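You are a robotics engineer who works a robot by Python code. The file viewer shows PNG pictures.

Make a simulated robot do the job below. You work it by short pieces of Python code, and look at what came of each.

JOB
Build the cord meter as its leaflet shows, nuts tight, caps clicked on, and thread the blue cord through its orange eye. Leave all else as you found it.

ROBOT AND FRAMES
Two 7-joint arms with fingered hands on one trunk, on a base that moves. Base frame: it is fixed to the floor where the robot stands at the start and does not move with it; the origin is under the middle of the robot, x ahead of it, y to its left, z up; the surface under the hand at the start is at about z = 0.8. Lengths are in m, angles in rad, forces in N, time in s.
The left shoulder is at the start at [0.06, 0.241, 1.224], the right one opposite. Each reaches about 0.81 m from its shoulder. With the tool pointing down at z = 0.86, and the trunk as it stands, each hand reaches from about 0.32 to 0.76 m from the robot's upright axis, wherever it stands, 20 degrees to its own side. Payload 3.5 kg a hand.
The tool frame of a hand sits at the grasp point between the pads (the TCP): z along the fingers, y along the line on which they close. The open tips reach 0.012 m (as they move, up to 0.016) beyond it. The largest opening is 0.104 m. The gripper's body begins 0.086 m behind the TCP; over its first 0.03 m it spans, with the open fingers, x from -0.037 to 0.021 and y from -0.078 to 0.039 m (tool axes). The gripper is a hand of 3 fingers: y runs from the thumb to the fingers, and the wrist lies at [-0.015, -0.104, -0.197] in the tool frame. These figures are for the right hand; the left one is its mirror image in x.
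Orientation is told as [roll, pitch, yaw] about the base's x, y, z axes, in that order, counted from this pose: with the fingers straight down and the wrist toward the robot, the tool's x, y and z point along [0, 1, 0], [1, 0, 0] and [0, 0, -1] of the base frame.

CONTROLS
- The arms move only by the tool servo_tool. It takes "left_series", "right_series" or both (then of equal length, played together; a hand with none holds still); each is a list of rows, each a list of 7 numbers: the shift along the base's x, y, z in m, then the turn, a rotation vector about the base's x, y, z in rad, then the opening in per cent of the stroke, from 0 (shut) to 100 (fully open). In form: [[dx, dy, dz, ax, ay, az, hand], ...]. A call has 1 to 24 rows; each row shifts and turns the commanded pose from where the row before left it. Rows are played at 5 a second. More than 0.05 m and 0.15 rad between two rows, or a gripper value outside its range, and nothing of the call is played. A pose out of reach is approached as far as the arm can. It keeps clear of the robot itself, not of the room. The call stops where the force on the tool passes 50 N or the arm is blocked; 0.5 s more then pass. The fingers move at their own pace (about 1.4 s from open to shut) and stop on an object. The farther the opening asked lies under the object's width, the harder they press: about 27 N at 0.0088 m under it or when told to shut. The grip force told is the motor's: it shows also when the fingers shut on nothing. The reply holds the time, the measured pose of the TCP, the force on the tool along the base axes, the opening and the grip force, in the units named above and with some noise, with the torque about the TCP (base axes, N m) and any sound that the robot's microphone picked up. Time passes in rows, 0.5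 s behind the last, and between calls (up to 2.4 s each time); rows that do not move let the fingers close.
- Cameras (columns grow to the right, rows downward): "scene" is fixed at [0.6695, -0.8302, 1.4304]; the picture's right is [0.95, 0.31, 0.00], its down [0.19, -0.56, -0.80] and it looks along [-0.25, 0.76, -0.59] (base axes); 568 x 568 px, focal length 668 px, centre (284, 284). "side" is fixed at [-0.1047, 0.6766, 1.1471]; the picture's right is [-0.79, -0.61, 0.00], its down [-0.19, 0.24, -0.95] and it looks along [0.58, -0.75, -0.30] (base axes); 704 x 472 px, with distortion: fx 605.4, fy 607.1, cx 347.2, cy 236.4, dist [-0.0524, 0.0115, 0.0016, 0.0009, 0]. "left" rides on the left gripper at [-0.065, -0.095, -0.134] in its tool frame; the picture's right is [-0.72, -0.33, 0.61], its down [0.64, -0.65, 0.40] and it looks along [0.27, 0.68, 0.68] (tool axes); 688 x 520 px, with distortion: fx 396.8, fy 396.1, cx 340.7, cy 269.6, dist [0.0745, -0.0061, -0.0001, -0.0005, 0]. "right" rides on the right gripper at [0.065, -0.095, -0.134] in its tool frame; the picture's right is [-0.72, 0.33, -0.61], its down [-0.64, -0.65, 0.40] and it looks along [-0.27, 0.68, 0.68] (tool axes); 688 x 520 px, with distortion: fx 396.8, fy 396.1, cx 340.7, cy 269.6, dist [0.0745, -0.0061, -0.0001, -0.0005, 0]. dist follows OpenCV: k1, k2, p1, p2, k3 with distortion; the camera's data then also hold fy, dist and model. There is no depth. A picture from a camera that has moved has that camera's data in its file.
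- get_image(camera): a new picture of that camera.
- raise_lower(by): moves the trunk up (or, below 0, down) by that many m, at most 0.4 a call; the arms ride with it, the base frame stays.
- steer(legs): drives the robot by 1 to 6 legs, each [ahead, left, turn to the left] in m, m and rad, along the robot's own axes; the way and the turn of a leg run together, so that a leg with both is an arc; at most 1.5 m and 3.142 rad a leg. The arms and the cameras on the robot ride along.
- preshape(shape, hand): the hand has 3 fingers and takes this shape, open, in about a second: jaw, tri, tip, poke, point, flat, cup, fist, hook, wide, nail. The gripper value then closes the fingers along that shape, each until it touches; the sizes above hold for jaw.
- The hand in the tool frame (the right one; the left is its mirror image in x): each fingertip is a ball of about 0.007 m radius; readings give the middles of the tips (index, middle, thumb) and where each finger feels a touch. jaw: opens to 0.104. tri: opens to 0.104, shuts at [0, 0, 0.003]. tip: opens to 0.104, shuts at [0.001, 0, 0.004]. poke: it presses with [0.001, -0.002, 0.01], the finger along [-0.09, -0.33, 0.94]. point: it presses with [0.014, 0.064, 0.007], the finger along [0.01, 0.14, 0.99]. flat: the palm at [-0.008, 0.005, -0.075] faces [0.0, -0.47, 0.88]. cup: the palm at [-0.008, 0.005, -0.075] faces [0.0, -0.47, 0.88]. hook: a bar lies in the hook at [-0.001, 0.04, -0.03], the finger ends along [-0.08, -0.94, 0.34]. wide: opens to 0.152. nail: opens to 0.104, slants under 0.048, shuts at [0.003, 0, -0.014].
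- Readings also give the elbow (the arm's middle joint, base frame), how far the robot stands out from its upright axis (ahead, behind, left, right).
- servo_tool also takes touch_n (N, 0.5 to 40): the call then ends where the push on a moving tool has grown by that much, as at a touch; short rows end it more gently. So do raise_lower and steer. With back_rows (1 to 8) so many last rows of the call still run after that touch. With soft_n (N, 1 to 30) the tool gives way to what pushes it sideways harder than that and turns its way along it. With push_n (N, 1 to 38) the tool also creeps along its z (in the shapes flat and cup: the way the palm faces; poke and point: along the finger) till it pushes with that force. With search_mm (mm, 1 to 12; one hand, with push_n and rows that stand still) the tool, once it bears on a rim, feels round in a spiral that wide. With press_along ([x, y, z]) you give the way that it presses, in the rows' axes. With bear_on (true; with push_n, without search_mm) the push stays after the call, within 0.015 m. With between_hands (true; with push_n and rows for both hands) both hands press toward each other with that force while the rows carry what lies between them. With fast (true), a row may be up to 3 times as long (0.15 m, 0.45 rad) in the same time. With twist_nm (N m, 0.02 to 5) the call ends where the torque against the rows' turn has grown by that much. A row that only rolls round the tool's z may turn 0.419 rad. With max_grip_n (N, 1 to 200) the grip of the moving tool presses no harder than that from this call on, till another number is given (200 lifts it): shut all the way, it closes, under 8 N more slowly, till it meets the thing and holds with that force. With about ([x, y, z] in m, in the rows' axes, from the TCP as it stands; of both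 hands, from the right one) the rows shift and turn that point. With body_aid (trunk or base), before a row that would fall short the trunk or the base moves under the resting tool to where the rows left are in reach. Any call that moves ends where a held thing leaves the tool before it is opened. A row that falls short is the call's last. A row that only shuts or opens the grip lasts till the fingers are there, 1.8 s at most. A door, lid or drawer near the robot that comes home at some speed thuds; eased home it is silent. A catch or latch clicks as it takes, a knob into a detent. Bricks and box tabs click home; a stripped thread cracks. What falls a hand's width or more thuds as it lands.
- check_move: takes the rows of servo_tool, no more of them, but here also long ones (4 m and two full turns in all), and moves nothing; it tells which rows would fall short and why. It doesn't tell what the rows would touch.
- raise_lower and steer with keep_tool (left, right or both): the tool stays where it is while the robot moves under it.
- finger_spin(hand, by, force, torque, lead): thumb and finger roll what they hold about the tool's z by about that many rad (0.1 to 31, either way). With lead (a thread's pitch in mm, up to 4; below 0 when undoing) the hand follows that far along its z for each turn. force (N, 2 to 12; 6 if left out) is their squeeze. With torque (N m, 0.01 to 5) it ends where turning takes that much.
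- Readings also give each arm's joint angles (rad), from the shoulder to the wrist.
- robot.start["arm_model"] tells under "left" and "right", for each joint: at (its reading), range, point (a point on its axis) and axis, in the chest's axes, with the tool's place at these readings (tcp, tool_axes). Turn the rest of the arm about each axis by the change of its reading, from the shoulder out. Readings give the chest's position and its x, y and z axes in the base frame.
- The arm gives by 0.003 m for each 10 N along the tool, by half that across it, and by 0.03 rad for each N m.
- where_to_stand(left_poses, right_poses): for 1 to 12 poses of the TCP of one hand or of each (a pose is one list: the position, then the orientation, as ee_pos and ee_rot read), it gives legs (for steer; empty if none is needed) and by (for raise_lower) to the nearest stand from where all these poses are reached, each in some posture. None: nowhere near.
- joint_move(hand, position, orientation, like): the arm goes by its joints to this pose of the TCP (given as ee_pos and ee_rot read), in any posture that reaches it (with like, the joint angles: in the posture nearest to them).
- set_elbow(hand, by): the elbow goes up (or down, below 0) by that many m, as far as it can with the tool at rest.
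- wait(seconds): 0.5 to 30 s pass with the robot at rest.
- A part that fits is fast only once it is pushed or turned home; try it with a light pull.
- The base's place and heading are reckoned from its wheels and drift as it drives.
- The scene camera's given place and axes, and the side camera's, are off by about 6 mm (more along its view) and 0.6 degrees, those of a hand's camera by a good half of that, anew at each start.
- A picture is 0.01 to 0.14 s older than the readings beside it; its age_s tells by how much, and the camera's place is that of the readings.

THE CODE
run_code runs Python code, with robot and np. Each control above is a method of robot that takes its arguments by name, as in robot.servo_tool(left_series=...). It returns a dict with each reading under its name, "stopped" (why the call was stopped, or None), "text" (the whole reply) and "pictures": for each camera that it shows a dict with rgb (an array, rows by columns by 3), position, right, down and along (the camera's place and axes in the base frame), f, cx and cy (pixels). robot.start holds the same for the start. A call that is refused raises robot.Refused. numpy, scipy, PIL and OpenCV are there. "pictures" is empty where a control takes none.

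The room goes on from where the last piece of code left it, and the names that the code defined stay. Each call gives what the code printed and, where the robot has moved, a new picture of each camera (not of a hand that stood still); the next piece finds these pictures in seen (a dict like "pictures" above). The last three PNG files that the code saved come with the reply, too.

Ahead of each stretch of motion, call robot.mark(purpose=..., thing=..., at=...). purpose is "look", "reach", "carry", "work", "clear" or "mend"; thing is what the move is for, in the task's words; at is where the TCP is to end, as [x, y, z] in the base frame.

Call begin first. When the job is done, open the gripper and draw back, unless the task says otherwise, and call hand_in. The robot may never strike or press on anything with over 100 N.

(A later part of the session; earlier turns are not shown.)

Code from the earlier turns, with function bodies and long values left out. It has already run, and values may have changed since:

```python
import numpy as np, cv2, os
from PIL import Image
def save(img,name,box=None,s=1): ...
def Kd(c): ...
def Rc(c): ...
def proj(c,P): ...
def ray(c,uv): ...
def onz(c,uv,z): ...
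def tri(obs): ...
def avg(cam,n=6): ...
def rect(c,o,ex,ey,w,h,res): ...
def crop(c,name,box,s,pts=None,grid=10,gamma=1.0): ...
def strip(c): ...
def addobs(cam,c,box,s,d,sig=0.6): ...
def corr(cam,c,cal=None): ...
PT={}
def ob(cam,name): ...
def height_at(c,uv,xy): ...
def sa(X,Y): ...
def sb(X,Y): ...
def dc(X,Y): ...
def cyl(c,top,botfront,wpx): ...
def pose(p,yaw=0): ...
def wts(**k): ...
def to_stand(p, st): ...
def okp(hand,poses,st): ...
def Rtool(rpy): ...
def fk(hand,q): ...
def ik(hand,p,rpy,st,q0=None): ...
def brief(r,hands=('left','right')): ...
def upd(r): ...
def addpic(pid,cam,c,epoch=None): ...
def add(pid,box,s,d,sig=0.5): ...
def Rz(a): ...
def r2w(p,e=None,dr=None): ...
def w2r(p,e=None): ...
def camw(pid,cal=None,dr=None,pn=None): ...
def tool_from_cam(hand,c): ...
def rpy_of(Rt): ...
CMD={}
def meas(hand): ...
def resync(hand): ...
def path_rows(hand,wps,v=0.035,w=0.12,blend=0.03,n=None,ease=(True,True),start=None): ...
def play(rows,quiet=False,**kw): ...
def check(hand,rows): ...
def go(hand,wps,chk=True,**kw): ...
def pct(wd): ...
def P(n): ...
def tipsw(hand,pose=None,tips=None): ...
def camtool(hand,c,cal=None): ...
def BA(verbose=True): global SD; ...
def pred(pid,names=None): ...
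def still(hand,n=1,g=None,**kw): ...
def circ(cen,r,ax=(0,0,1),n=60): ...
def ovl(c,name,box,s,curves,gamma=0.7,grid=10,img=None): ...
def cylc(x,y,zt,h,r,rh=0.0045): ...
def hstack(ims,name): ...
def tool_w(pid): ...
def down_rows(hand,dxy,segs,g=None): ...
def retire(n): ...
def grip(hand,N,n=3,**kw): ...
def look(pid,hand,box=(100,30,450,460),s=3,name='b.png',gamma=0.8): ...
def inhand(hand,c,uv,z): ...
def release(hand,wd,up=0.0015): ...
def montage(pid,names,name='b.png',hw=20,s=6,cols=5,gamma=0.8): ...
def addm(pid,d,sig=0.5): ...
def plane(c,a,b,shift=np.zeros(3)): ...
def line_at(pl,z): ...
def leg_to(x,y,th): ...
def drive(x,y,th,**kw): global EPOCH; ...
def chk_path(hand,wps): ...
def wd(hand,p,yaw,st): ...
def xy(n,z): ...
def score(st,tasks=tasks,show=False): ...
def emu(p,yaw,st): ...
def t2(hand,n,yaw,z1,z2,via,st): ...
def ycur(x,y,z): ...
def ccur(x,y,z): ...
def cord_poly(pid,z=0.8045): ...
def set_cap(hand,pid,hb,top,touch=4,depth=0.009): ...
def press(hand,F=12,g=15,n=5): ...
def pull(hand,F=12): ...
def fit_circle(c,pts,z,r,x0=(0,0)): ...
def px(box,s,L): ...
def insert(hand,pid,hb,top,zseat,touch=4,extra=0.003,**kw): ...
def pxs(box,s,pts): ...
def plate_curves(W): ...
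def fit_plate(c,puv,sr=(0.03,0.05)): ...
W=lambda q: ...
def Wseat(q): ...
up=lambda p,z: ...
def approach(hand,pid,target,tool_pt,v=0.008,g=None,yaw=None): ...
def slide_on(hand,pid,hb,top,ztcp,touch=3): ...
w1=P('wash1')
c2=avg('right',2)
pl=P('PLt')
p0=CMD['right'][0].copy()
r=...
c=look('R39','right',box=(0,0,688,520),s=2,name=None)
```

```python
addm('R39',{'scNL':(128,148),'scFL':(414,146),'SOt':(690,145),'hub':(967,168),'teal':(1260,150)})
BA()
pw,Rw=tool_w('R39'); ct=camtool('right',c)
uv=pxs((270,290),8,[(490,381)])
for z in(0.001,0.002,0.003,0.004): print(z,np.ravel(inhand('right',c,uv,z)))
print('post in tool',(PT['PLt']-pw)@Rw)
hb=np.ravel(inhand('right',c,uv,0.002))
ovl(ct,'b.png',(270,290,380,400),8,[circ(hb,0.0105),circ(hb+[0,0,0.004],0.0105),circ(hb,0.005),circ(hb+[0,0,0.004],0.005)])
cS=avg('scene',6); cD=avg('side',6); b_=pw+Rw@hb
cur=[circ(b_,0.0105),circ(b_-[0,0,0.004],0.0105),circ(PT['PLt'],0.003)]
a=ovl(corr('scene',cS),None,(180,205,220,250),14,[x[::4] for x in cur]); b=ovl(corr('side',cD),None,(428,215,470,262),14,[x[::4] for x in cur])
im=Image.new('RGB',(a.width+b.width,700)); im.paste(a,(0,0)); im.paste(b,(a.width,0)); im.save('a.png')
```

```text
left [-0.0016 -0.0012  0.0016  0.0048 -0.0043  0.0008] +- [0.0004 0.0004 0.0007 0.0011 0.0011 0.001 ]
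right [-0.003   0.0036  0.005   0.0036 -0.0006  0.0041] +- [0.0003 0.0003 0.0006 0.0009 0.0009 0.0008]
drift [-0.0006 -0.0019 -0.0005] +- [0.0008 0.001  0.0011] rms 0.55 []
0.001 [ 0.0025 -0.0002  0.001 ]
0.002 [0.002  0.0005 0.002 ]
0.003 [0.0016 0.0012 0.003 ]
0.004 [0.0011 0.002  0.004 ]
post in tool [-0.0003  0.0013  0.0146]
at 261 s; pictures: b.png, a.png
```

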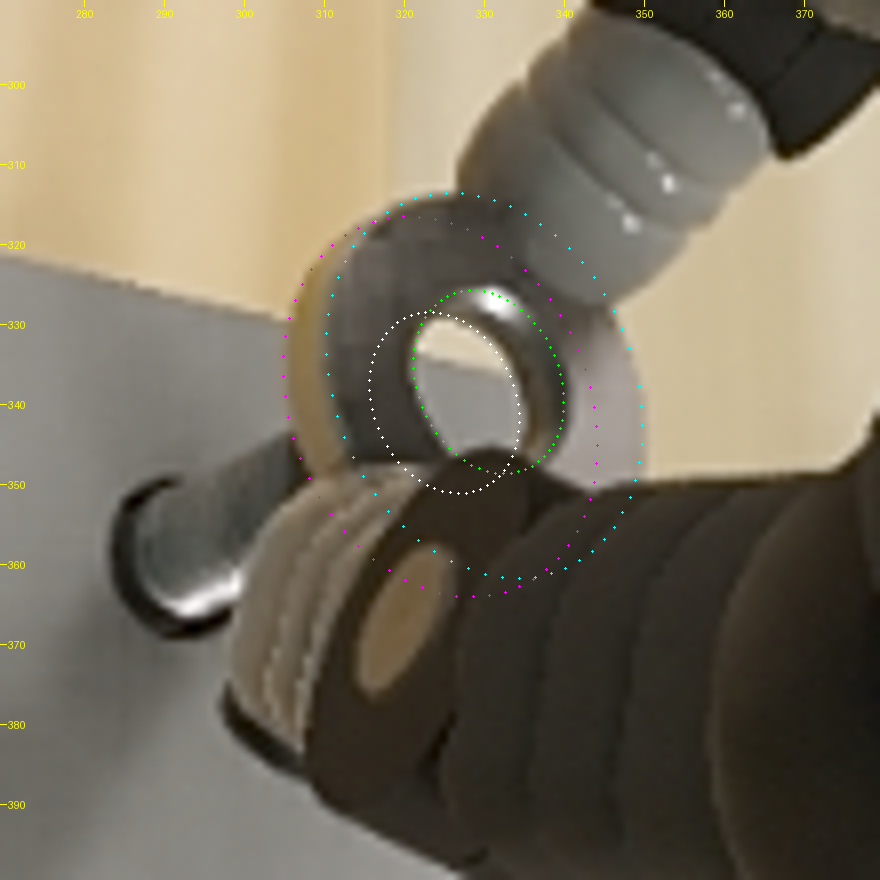

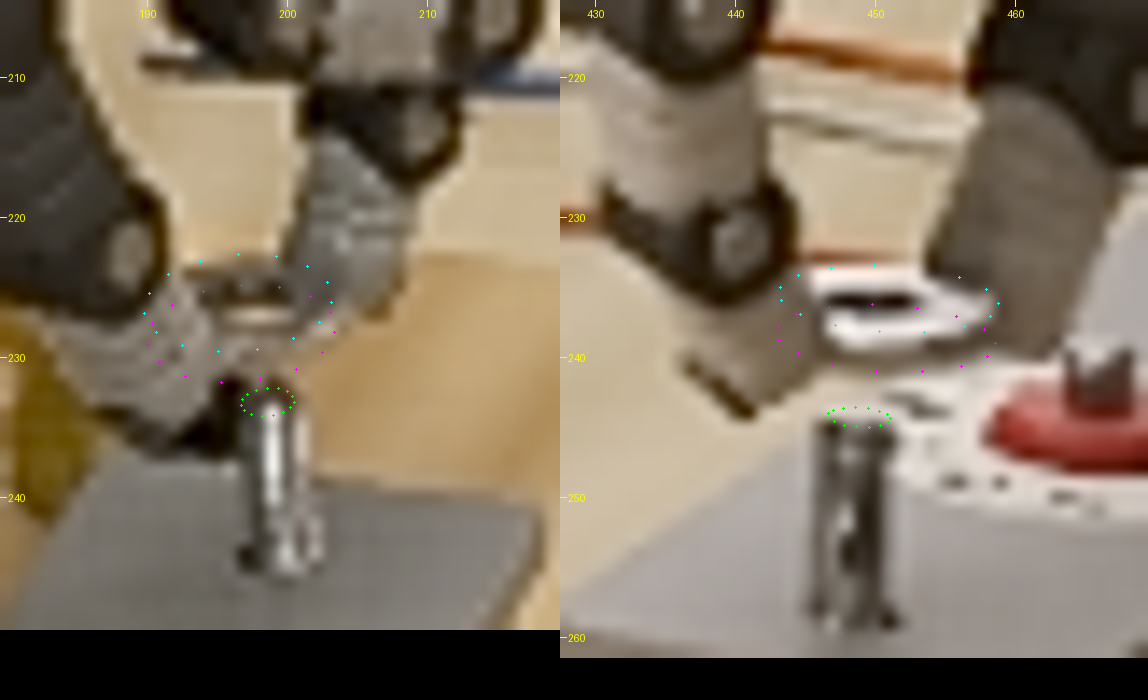

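```python
r=slide_on('right','R39',np.array([0.0016,0.0009,0.006]),PT['PLt'],0.8765)
c=avg('right',3); crop(c,'a.png',(270,280,390,400),7,gamma=0.8)
```

```text
shift [ 0.0019 -0.0003 -0.0086] total 0.023667775388413803
right t=263.4 cmd [ 0.2668 -0.0254  0.8783] cam [ 0.2681 -0.0261  0.8789] ee [ 0.2674 -0.0266  0.8774] rpy [-0.003 -0.003  1.2  ] F [-0.8, 0.3, -0.8] T [0.01, 0.0, 0.04] w 0.0189 gf 8.7
  >> right joints allow a turn about the tool's z of: [1.047, -3.665]
down 0.023667775388413692 [[0.001, 0.016, 0.0042], [-0.0081, -0.002, -0.0583], [0.0008, -0.014, 0.0016]] [[0.0015, 0.012, 0.0037], None, [0.0011, -0.0095, 0.0029]]
at 263 s; pictures: scene, right, side, a.png
```

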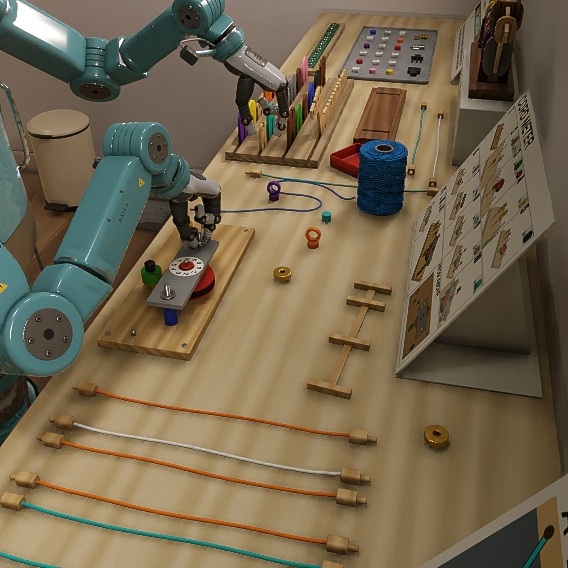

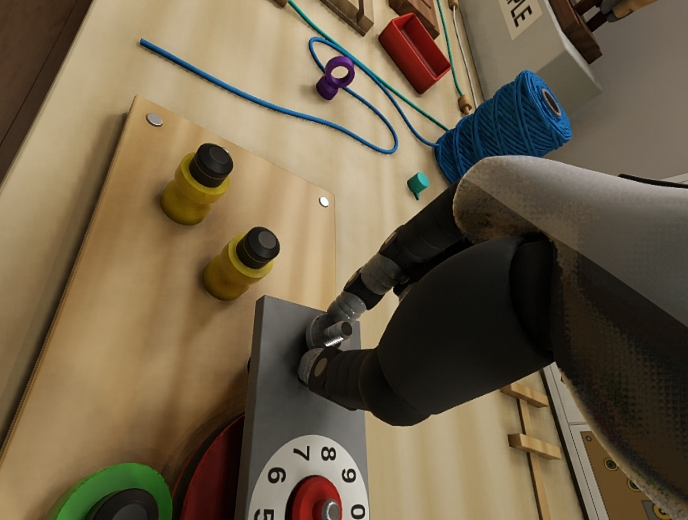

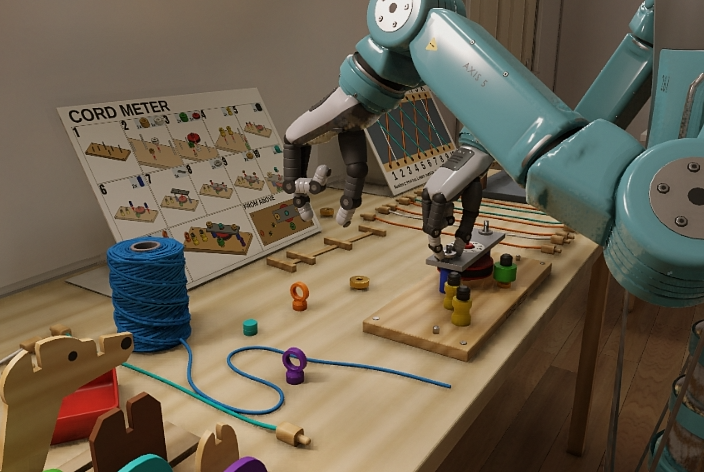

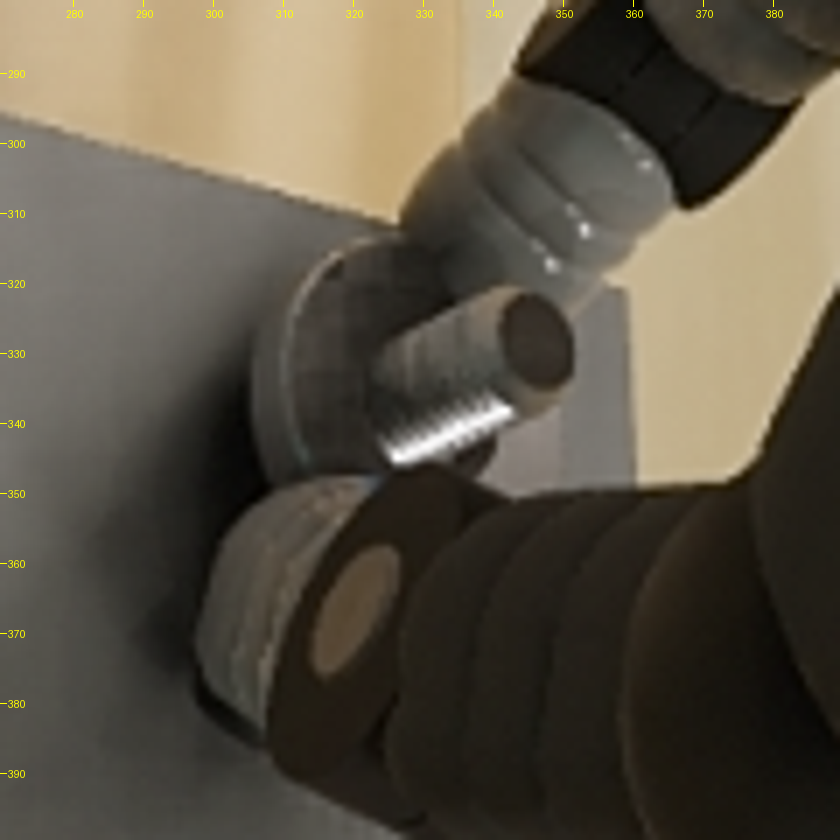

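```python
addpic('R40','right',c); add('R40',(270,280),7,{'PLt':(536,341)})
p0=CMD['right'][0].copy(); n1=P('nutL')
robot.mark(purpose='clear',thing='washer',at=[float(p0[0]),float(p0[1]),0.908])
r=play({'right':[[0,0,-0.0005,0,0,0,pct(0.026)],[0,0,0.001,0,0,0,pct(0.031)]]},quiet=True); print(r['right_width'],r.get('right_touch'))
c2=avg('right',2); crop(c2,'a.png',(260,280,380,400),7,gamma=0.8)
robot.mark(purpose='reach',thing='brass nut',at=[float(n1[0]),float(n1[1]),0.8155])
p0=CMD['right'][0].copy()
r=go('right',[([p0[0],p0[1],0.910],None,None),([p0[0]+0.06,p0[1]+0.015,0.910],None,pct(0.037)),([n1[0],n1[1],0.868],1.2,None),([n1[0],n1[1],0.842],1.2,pct(0.037))],v=0.03,blend=0.014)
c=look('R41','right',box=(0,0,688,520),s=2,name=None); crop(c,'b.png',(255,300,365,410),8,gamma=0.8); montage('R40',['scNL','scFL','hub','teal','lBL'],name='c.png',hw=20,s=7,cols=5)
```

```text
>> right joints allow a turn about the tool's z of: [1.047, -3.665]
0.0338 None
right t=267.1 cmd [0.3917 0.0108 0.842 ] cam [0.3934 0.0105 0.8421] ee [0.3919 0.0101 0.8403] rpy [-0.001 -0.003  1.2  ] F [0.0, 0.2, 0.5] T [0.01, 0.03, 0.0] w 0.0372 gf 0.1
  >> right joints allow a turn about the tool's z of: [1.396, -1.396]
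{'bFL': [340, 184], 'lBL': [1113, 901], 'lTL': [1330, 894], 'scFL': [282, 192], 'Gb': [1362, 296], 'nutL': [599, 709], 'teal': [696, 216], 'orange': [745, 374]}
at 267 s; pictures: scene, right, side, a.png, b.png, c.png
```

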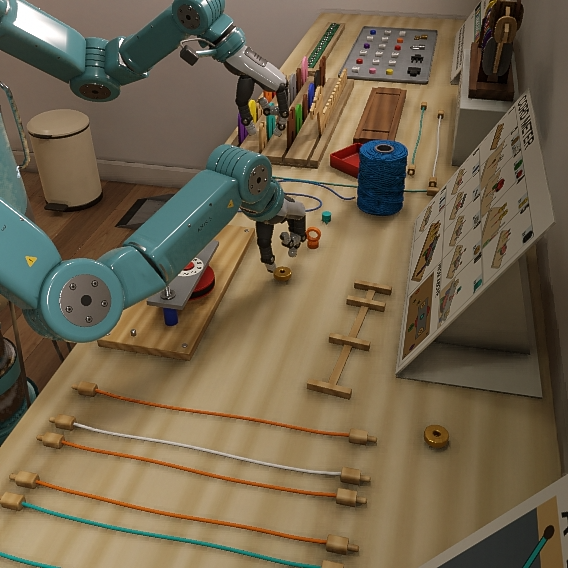

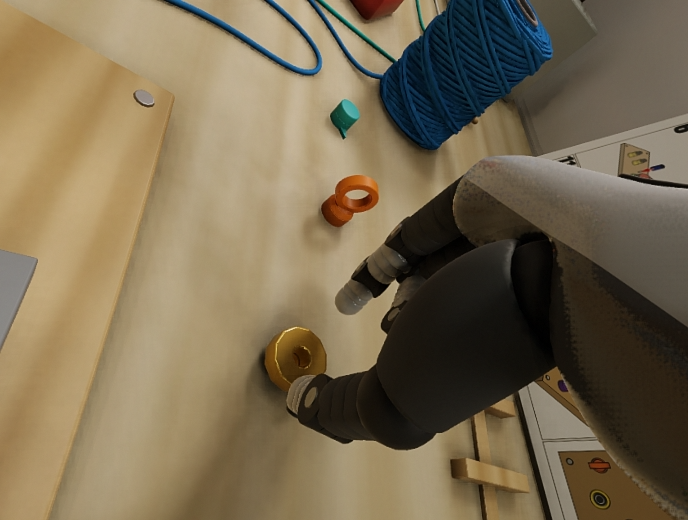

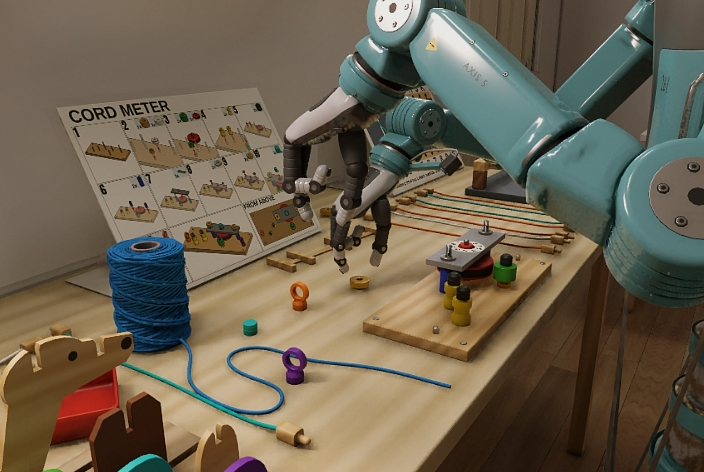

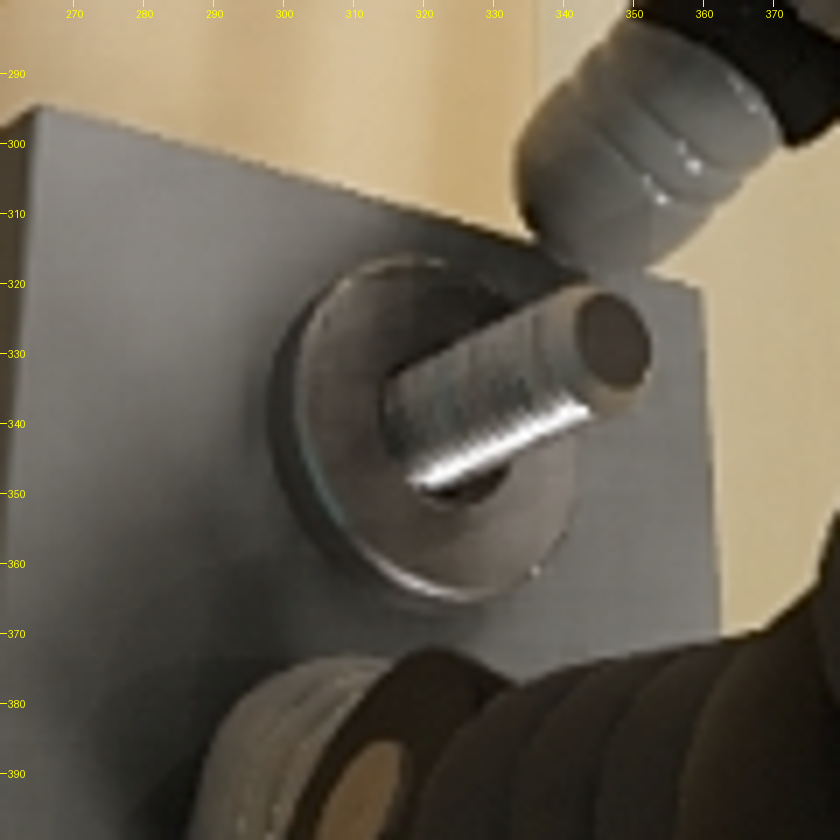

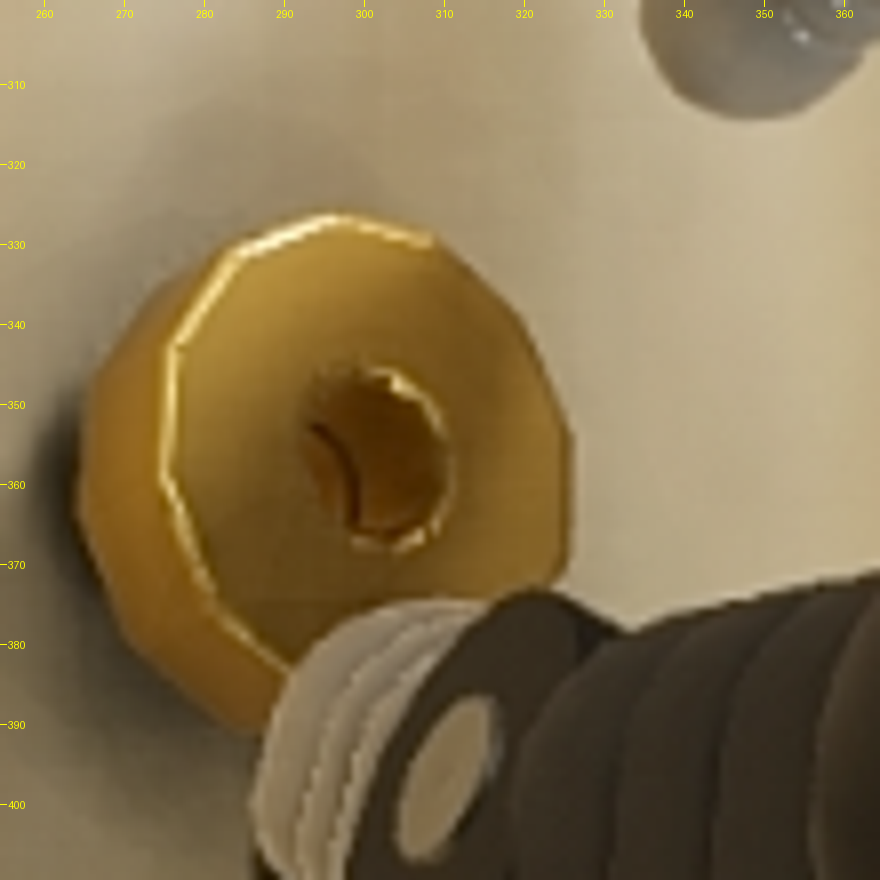

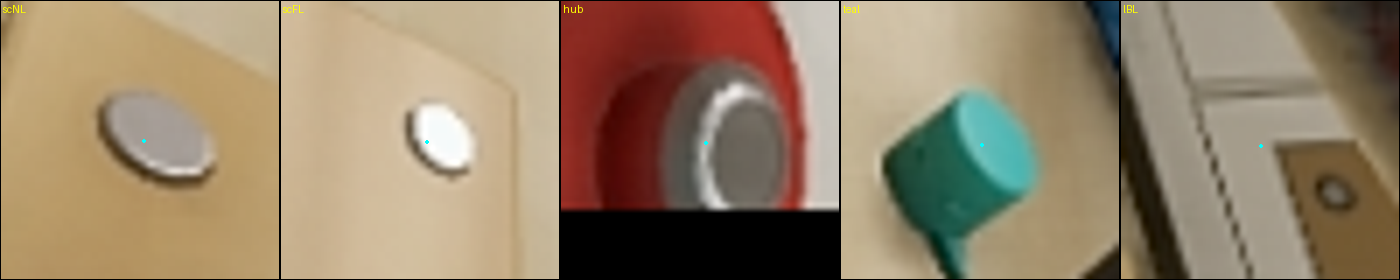

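```python
addm('R40',{'scNL':(161,132),'scFL':(442,136),'hub':(747,153),'teal':(996,143),'lBL':(1277,145)})
add('R41',(255,300),8,{'nutL':(376,457)})
montage('R41',['scFL','teal','lBL'],name='c.png',hw=20,s=7,cols=5)
BA()
pw,Rw=tool_w('R41'); cw=camw('R41'); print(PT['nutL'],(PT['nutL']-pw)@Rw)
V=onz(cw,pxs((255,300),8,[(336,213),(437,235),(522,315),(574,435),(566,572),(160,478),(170,345),(232,252),(212,610)]),PT['nutL'][2]-0.0003)
q=(V-PT['nutL'])@Rw; print(np.linalg.norm(q[:,:2],axis=1)); ang=np.degrees(np.arctan2(q[:,1],q[:,0])); print(ang, ang%30)
ovl(cw,'b.png',(255,300,365,410),8,[circ(PT['nutL'],0.0142),circ(PT['nutL']-[0,0,0.008],0.0142),circ(PT['nutL'],0.0045)])
```

```text
left [-0.0017 -0.0012  0.0018  0.0048 -0.0044  0.0007] +- [0.0004 0.0004 0.0007 0.0011 0.0011 0.001 ]
right [-0.0031  0.0036  0.0052  0.0037 -0.0007  0.0041] +- [0.0003 0.0003 0.0006 0.0008 0.0009 0.0008]
drift [-0.0007 -0.0019 -0.0005] +- [0.0008 0.001  0.0011] rms 0.54 []
[0.3914 0.0087 0.8153] [ 0.0002 -0.0006  0.0264]
[0.0148 0.0152 0.0152 0.0151 0.0147 0.0143 0.0144 0.0145 0.0144]
[ 51.7005  79.839  108.3271 138.7688 171.945  -40.423   -9.421   19.9221 -71.5929] [21.7005 19.839  18.3271 18.7688 21.945  19.577  20.579  19.9221 18.4071]
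at 267 s; pictures: c.png, b.png
```

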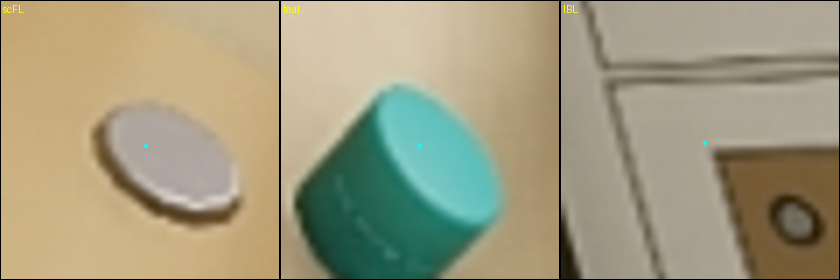

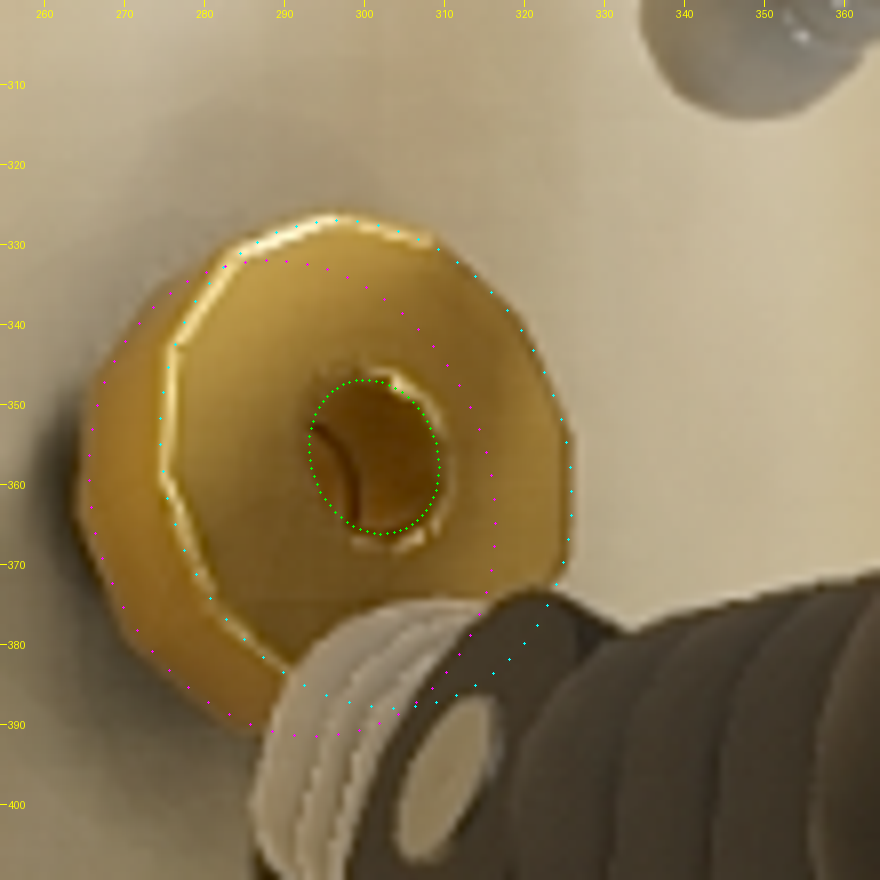

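```python
addm('R41',{'scFL':(171,157),'teal':(439,155),'lBL':(714,150)}); BA(False)
r=approach('right','R41',PT['nutL'],[0.0004,-0.0002,-0.0002],g=pct(0.040),yaw=1.115,v=0.009)
r=grip('right',10,n=3)
c=avg('right',3); crop(c,'a.png',(270,280,390,410),7,gamma=0.8)
```

```text
move [ 0.0003 -0.0001 -0.0267]
right t=268.6 cmd [0.392  0.0107 0.8153] cam [0.3927 0.0096 0.8142] ee [0.3919 0.0094 0.8124] rpy [-0.002 -0.     1.114] F [0.4, 0.9, 0.5] T [0.0, 0.01, 0.01] w 0.0399 gf 0.2
  >> right joints allow a turn about the tool's z of: [1.222, -1.396]
right t=270.5 cmd [0.392  0.0107 0.8153] cam [0.3926 0.0096 0.8141] ee [0.3919 0.0094 0.8122] rpy [-0.002 -0.001  1.114] F [-0.5, 0.4, 0.1] T [0.02, 0.0, 0.02] w 0.0251 gf 10.0
  >> right joints allow a turn about the tool's z of: [1.222, -1.396]
[[0.0017, 0.016, 0.0041], [-0.0093, -0.0042, -0.0553], [0.0002, -0.021, 0.002]] [[0.0008, 0.0125, 0.0045], None, [-0.0007, -0.0156, 0.002]]
at 270 s; pictures: scene, right, side, a.png
```

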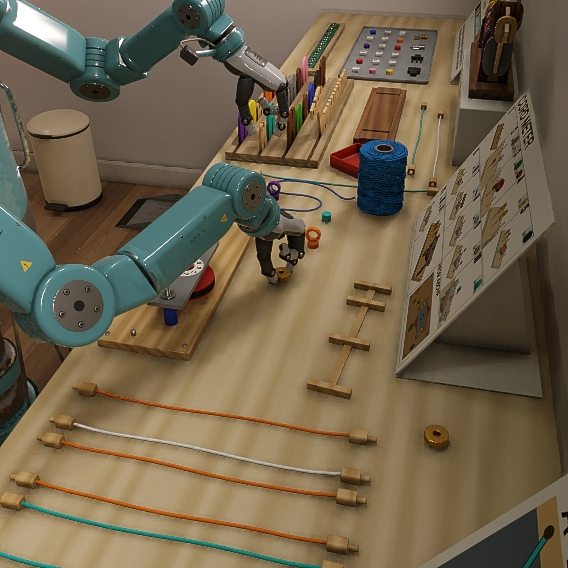

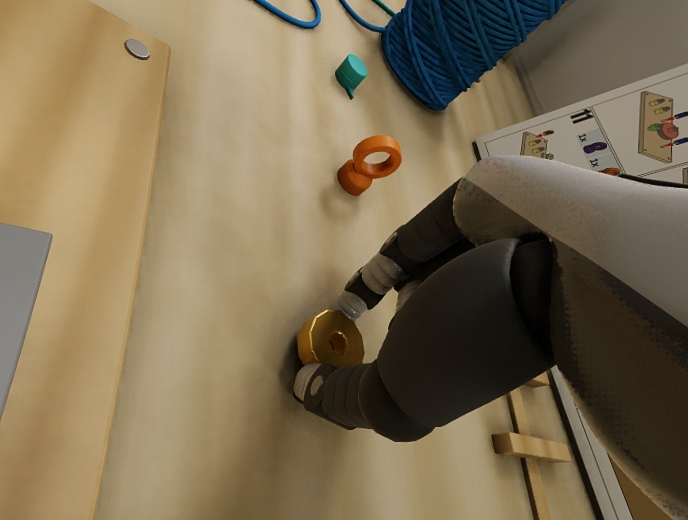

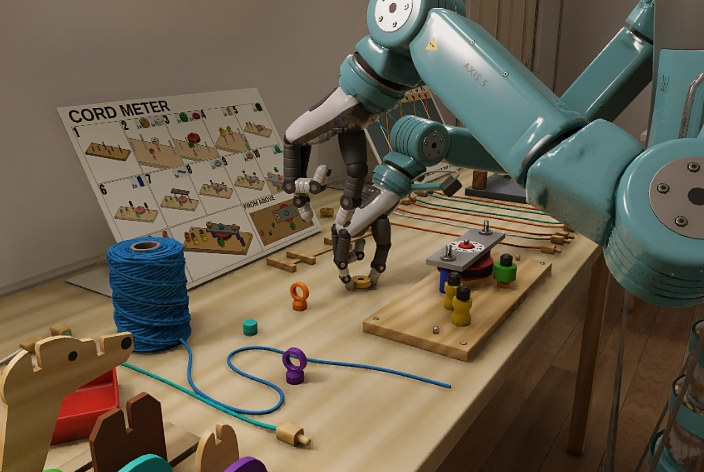

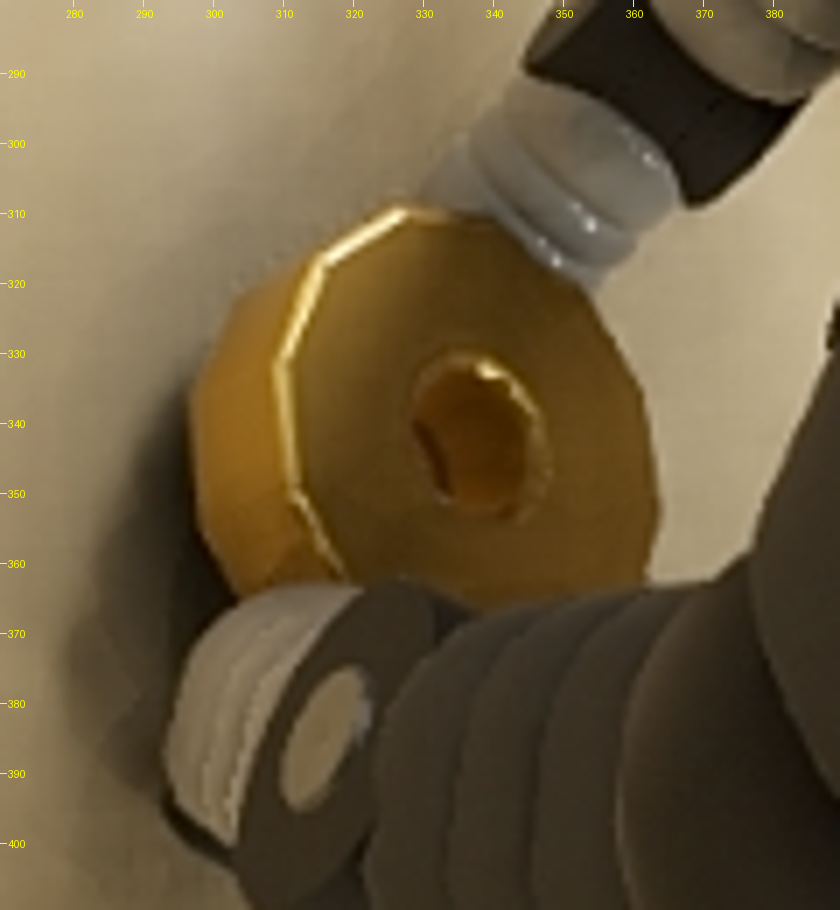

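```python
uv0=pxs((270,280),7,[(480,437)]); print(inhand('right',c,uv0,-0.0002))
retire('nutL'); pl=P('PLt')
robot.mark(purpose='carry',thing='brass nut',at=[float(pl[0]),float(pl[1]),0.895])
p0=CMD['right'][0].copy()
r=go('right',[(p0+[0,0,0.018],None,None)],v=0.008,ease=(True,False)); print(r['right_fingertips'],r.get('right_touch'))
if r.get('right_touch') and r['right_width']>0.02:
    r=go('right',[(p0+[-0.01,-0.003,0.06],None,None),([pl[0]+0.055,pl[1]+0.01,0.920],None,None),([pl[0]+0.0005,pl[1]+0.0005,0.918],None,None),([pl[0]+0.0005,pl[1]+0.0005,0.908],None,None)],v=0.03,ease=(False,True))
    print(r['right_fingertips'],r.get('right_touch'))
c=look('R42','right',box=(0,0,688,520),s=2,name=None); crop(c,'a.png',(270,280,390,410),7,gamma=0.8)
montage('R42',['scNL','scFL','SOt','hub','Gc','teal','lBL','cordend'],name='b.png',hw=20,s=7,cols=5)
```

```text
[-0.0009 -0.0006 -0.0002]
right t=271.7 cmd [0.392  0.0107 0.8333] cam [0.3932 0.0101 0.8317] ee [0.3923 0.0102 0.8307] rpy [-0.003 -0.003  1.114] F [-0.4, 0.3, -0.1] T [0.0, 0.0, 0.0] w 0.0231 gf 9.9
  >> right joints allow a turn about the tool's z of: [1.222, -1.396]
[[0.0003, 0.0175, 0.0042], [-0.0085, -0.0032, -0.0579], [0.0002, -0.021, 0.002]] [[0.0001, 0.0136, 0.0037], None, [-0.0003, -0.0151, 0.0024]]
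right t=273.5 cmd [ 0.266  -0.0236  0.908 ] cam [ 0.2657 -0.0239  0.9075] ee [ 0.2652 -0.0238  0.9057] rpy [-0.001 -0.001  1.113] F [-1.0, 0.4, -1.2] T [-0.02, -0.02, 0.0] w 0.0231 gf 10.3
  >> right joints allow a turn about the tool's z of: [0.873, -3.491]
[[0.0003, 0.0175, 0.0042], [-0.0087, -0.0012, -0.0569], [0.0002, -0.021, 0.002]] [[0.0002, 0.0125, 0.0045], None, [-0.0005, -0.0152, 0.003]]
{'SOb': [370, 374], 'SOt': [379, 361], 'Y1b': [307, 478], 'Y2b': [396, 610], 'bFL': [603, 415], 'cordend': [198, 146], 'lBL': [1084, 813], 'lTL': [1219, 798], 'scFL': [583, 432], 'PLb': [483, 770], 'PLt': [616, 708], 'Wb': [471, 1037], 'Wt': [565, 1038], 'Y1t': [354, 410], 'Y2t': [454, 558], 'teal': [778, 359], 'bNL': [201, 266], 'scNL': [238, 312], 'purple': [621, 144], 'orange': [838, 494], 'hub': [602, 1034]}
at 274 s; pictures: scene, right, side, a.png, b.png
```

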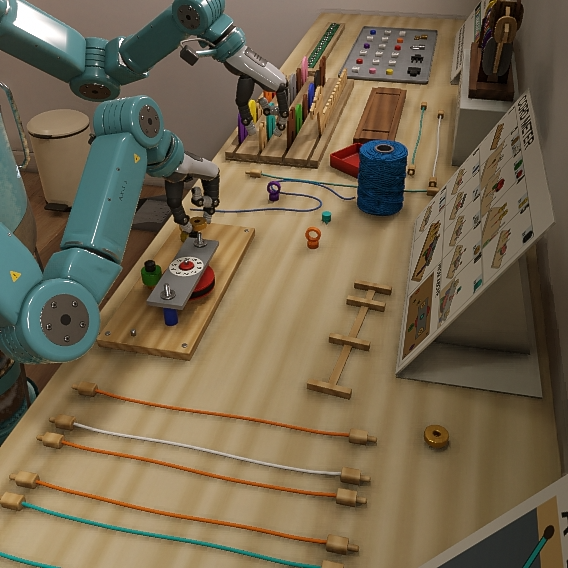

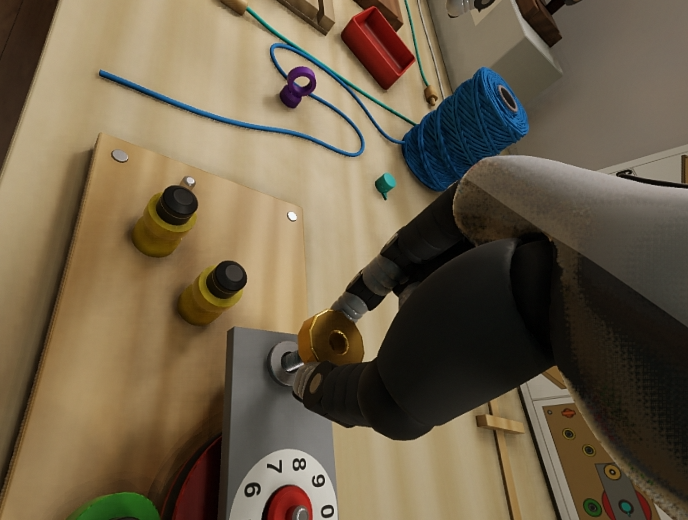

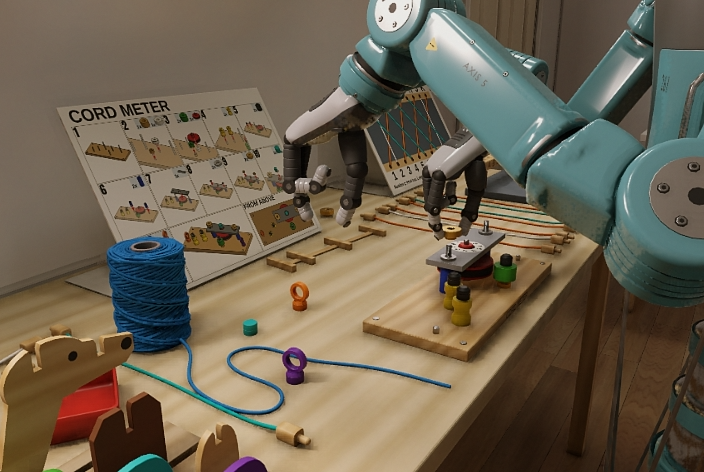

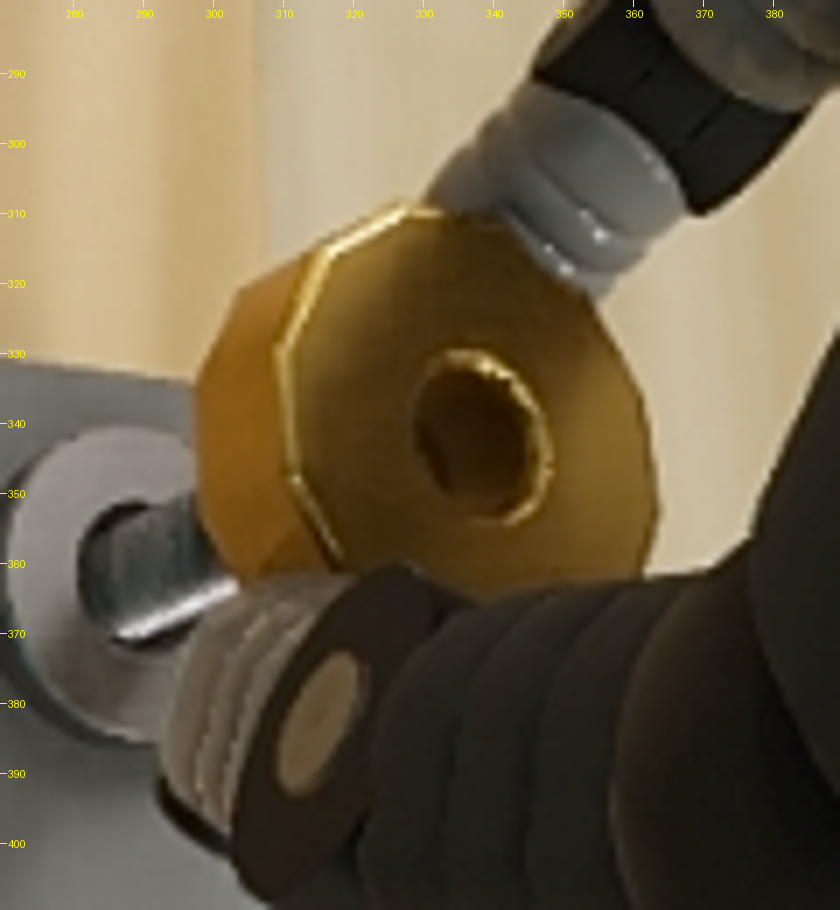

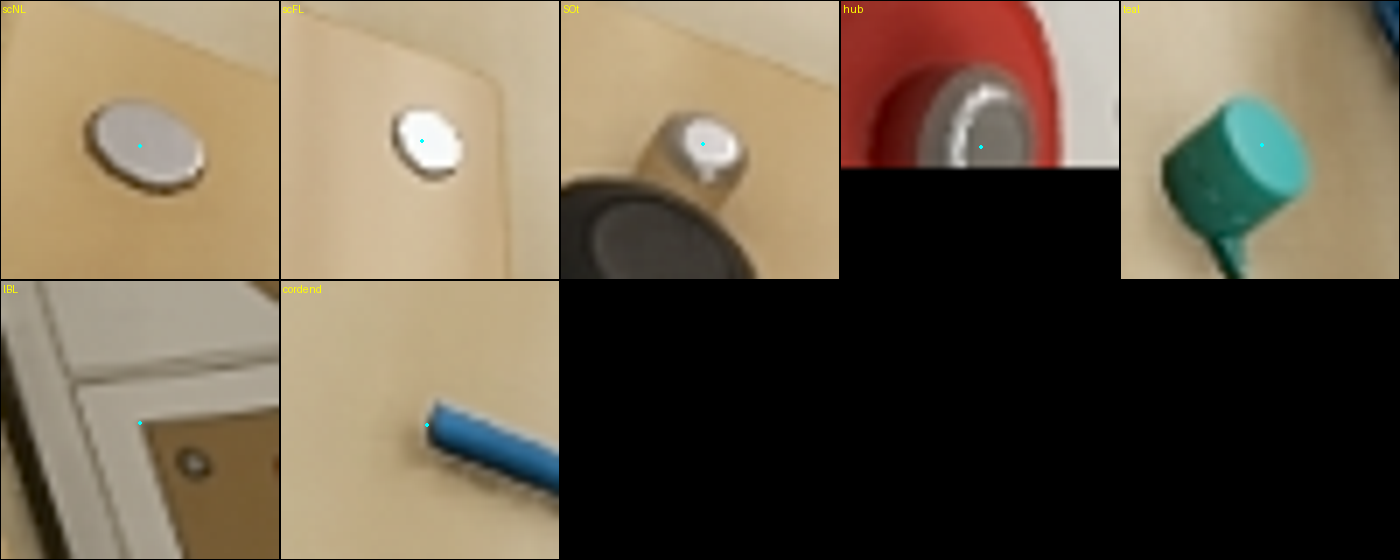

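```python
addm('R42',{'scNL':(147,143),'scFL':(430,141),'SOt':(711,143),'teal':(1265,148),'lBL':(145,424),'cordend':(432,424)}); addm('R42',{'hub':(998,140)},sig=1.0)
BA()
hb=np.ravel(inhand('right',c,pxs((270,280),7,[(483,436)]),-0.0007)); print(hb)
r,past=set_cap('right','R42',hb+[0,0,0.013],PT['PLt'],touch=3,depth=0.008)
c=avg('right',3); crop(c,'a.png',(270,280,390,410),7,gamma=0.8)
cS=avg('scene',4); cD=avg('side',4)
a=crop(cS,None,(180,205,220,255),14); b=crop(cD,None,(428,220,470,270),14)
im=Image.new('RGB',(a.width+b.width,700)); im.paste(a,(0,0)); im.paste(b,(a.width,0)); im.save('b.png')
```

```text
left [-0.0017 -0.0012  0.0018  0.0049 -0.0045  0.0007] +- [0.0004 0.0004 0.0007 0.0011 0.0011 0.001 ]
right [-0.0031  0.0035  0.0052  0.0038 -0.0007  0.0042] +- [0.0003 0.0003 0.0005 0.0008 0.0009 0.0008]
drift [-0.0007 -0.0019 -0.0005] +- [0.0008 0.001  0.0011] rms 0.54 []
[-0.0008 -0.0007 -0.0007]
shift [-0.0001  0.0009 -0.0091]
right t=276.5 cmd [ 0.2659 -0.0227  0.8909] cam [ 0.2668 -0.0234  0.8892] ee [ 0.2673 -0.0222  0.889 ] rpy [-0.003 -0.     1.115] F [0.0, 0.5, 0.3] T [0.0, 0.04, -0.01] w 0.0232 gf 10.2
  >> right joints allow a turn about the tool's z of: [1.047, -3.665]
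past pin top 0.0074276121730317834 [[0.0003, 0.0175, 0.0042], [-0.0088, -0.0016, -0.0592], [0.0002, -0.021, 0.002]] [[-0.0001, 0.0117, 0.004], None, [-0.0011, -0.0145, 0.0027]]
at 277 s; pictures: scene, right, side, a.png, b.png
```

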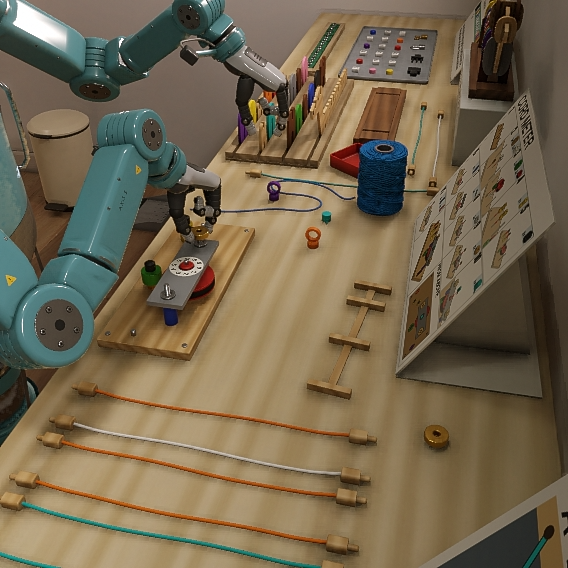

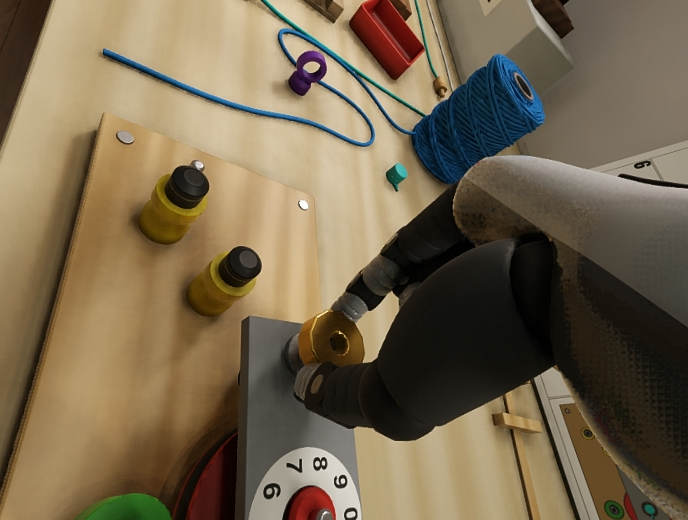

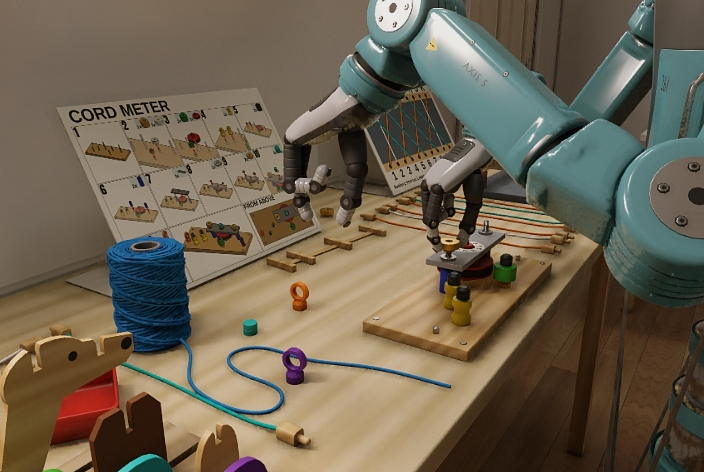

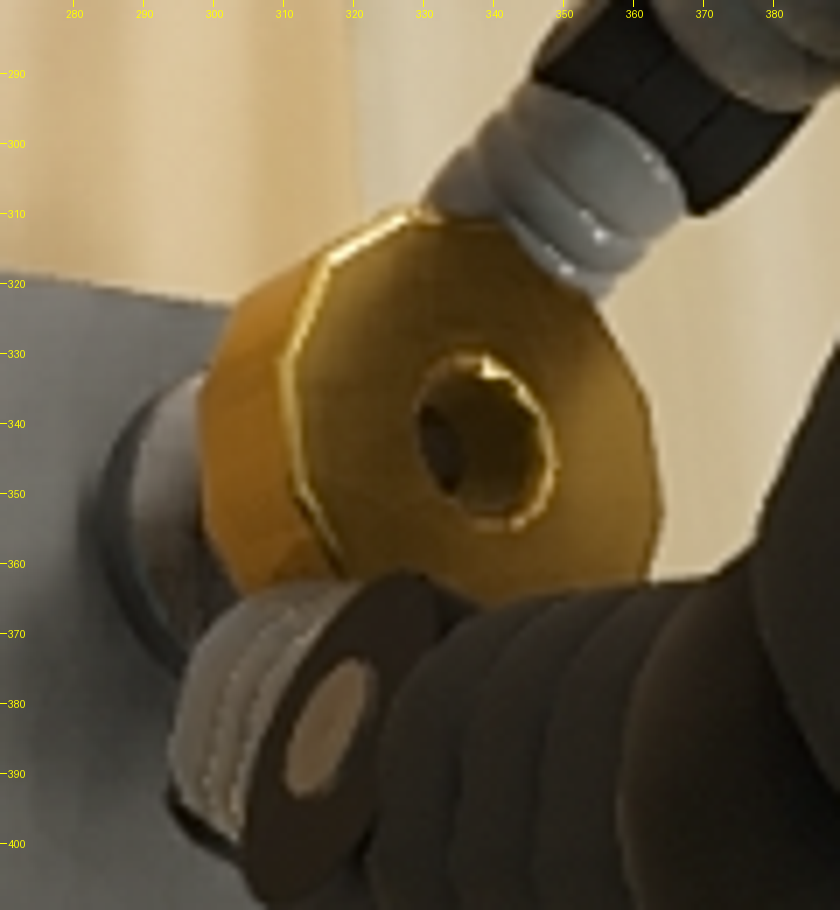

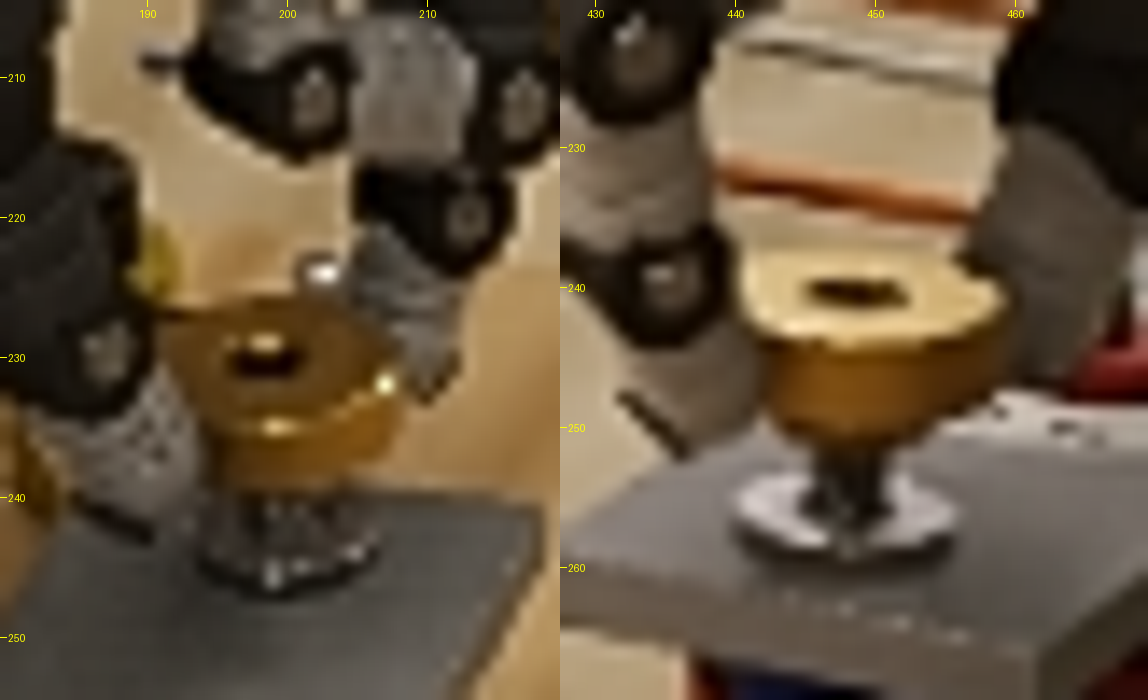

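```python
z0=meas('right')[0][2]
r=play({'right':down_rows('right',[0,0],[(0.010,0.0008)])},touch_n=3); print('down',z0-meas('right')[0][2],r['right_fingertips'],r.get('right_touch'))
def nutview(which='L',name='b.png'):
    cS=avg('scene',4); cD=avg('side',4); c=avg('right',3)
    bs,bd=((180,210,220,260),(428,225,470,275)) if which=='L' else ((147,265,187,315),(465,200,507,250))
    a=crop(cS,None,bs,10); b=crop(cD,None,bd,10); h=crop(c,None,(275,285,385,410),4,gamma=0.8)
    im=Image.new('RGB',(a.width+b.width+h.width,500)); im.paste(a,(0,0)); im.paste(b,(a.width,0)); im.paste(h,(a.width+b.width,0)); im.save(name); return c
c=nutview()
```

```text
right t=278.2 cmd [ 0.2659 -0.0227  0.8809] cam [ 0.2663 -0.023   0.886 ] ee [ 0.265  -0.0224  0.8852] rpy [-0.001 -0.002  1.114] F [-0.7, 1.8, -0.8] T [0.02, -0.03, 0.0] w 0.0236 gf 9.6
STOPPED: stopped in row 6 (right hand): the force on the tool changed by as much as was asked; the commanded pose now lies on the row's line, as far along as the tool got
  >> right joints allow a turn about the tool's z of: [1.047, -3.665] | stopped in row 6 (right hand): the force on the tool changed by as much as was asked; the commanded pose now lies on the row's line, as far along as the tool got
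down 0.0032451099965938868 [[0.0003, 0.0175, 0.0042], [-0.0088, -0.0016, -0.0592], [0.0002, -0.021, 0.002]] [[0.0002, 0.0132, 0.0044], None, [-0.0006, -0.0155, 0.0024]]
at 278 s; pictures: scene, right, side, b.png
```

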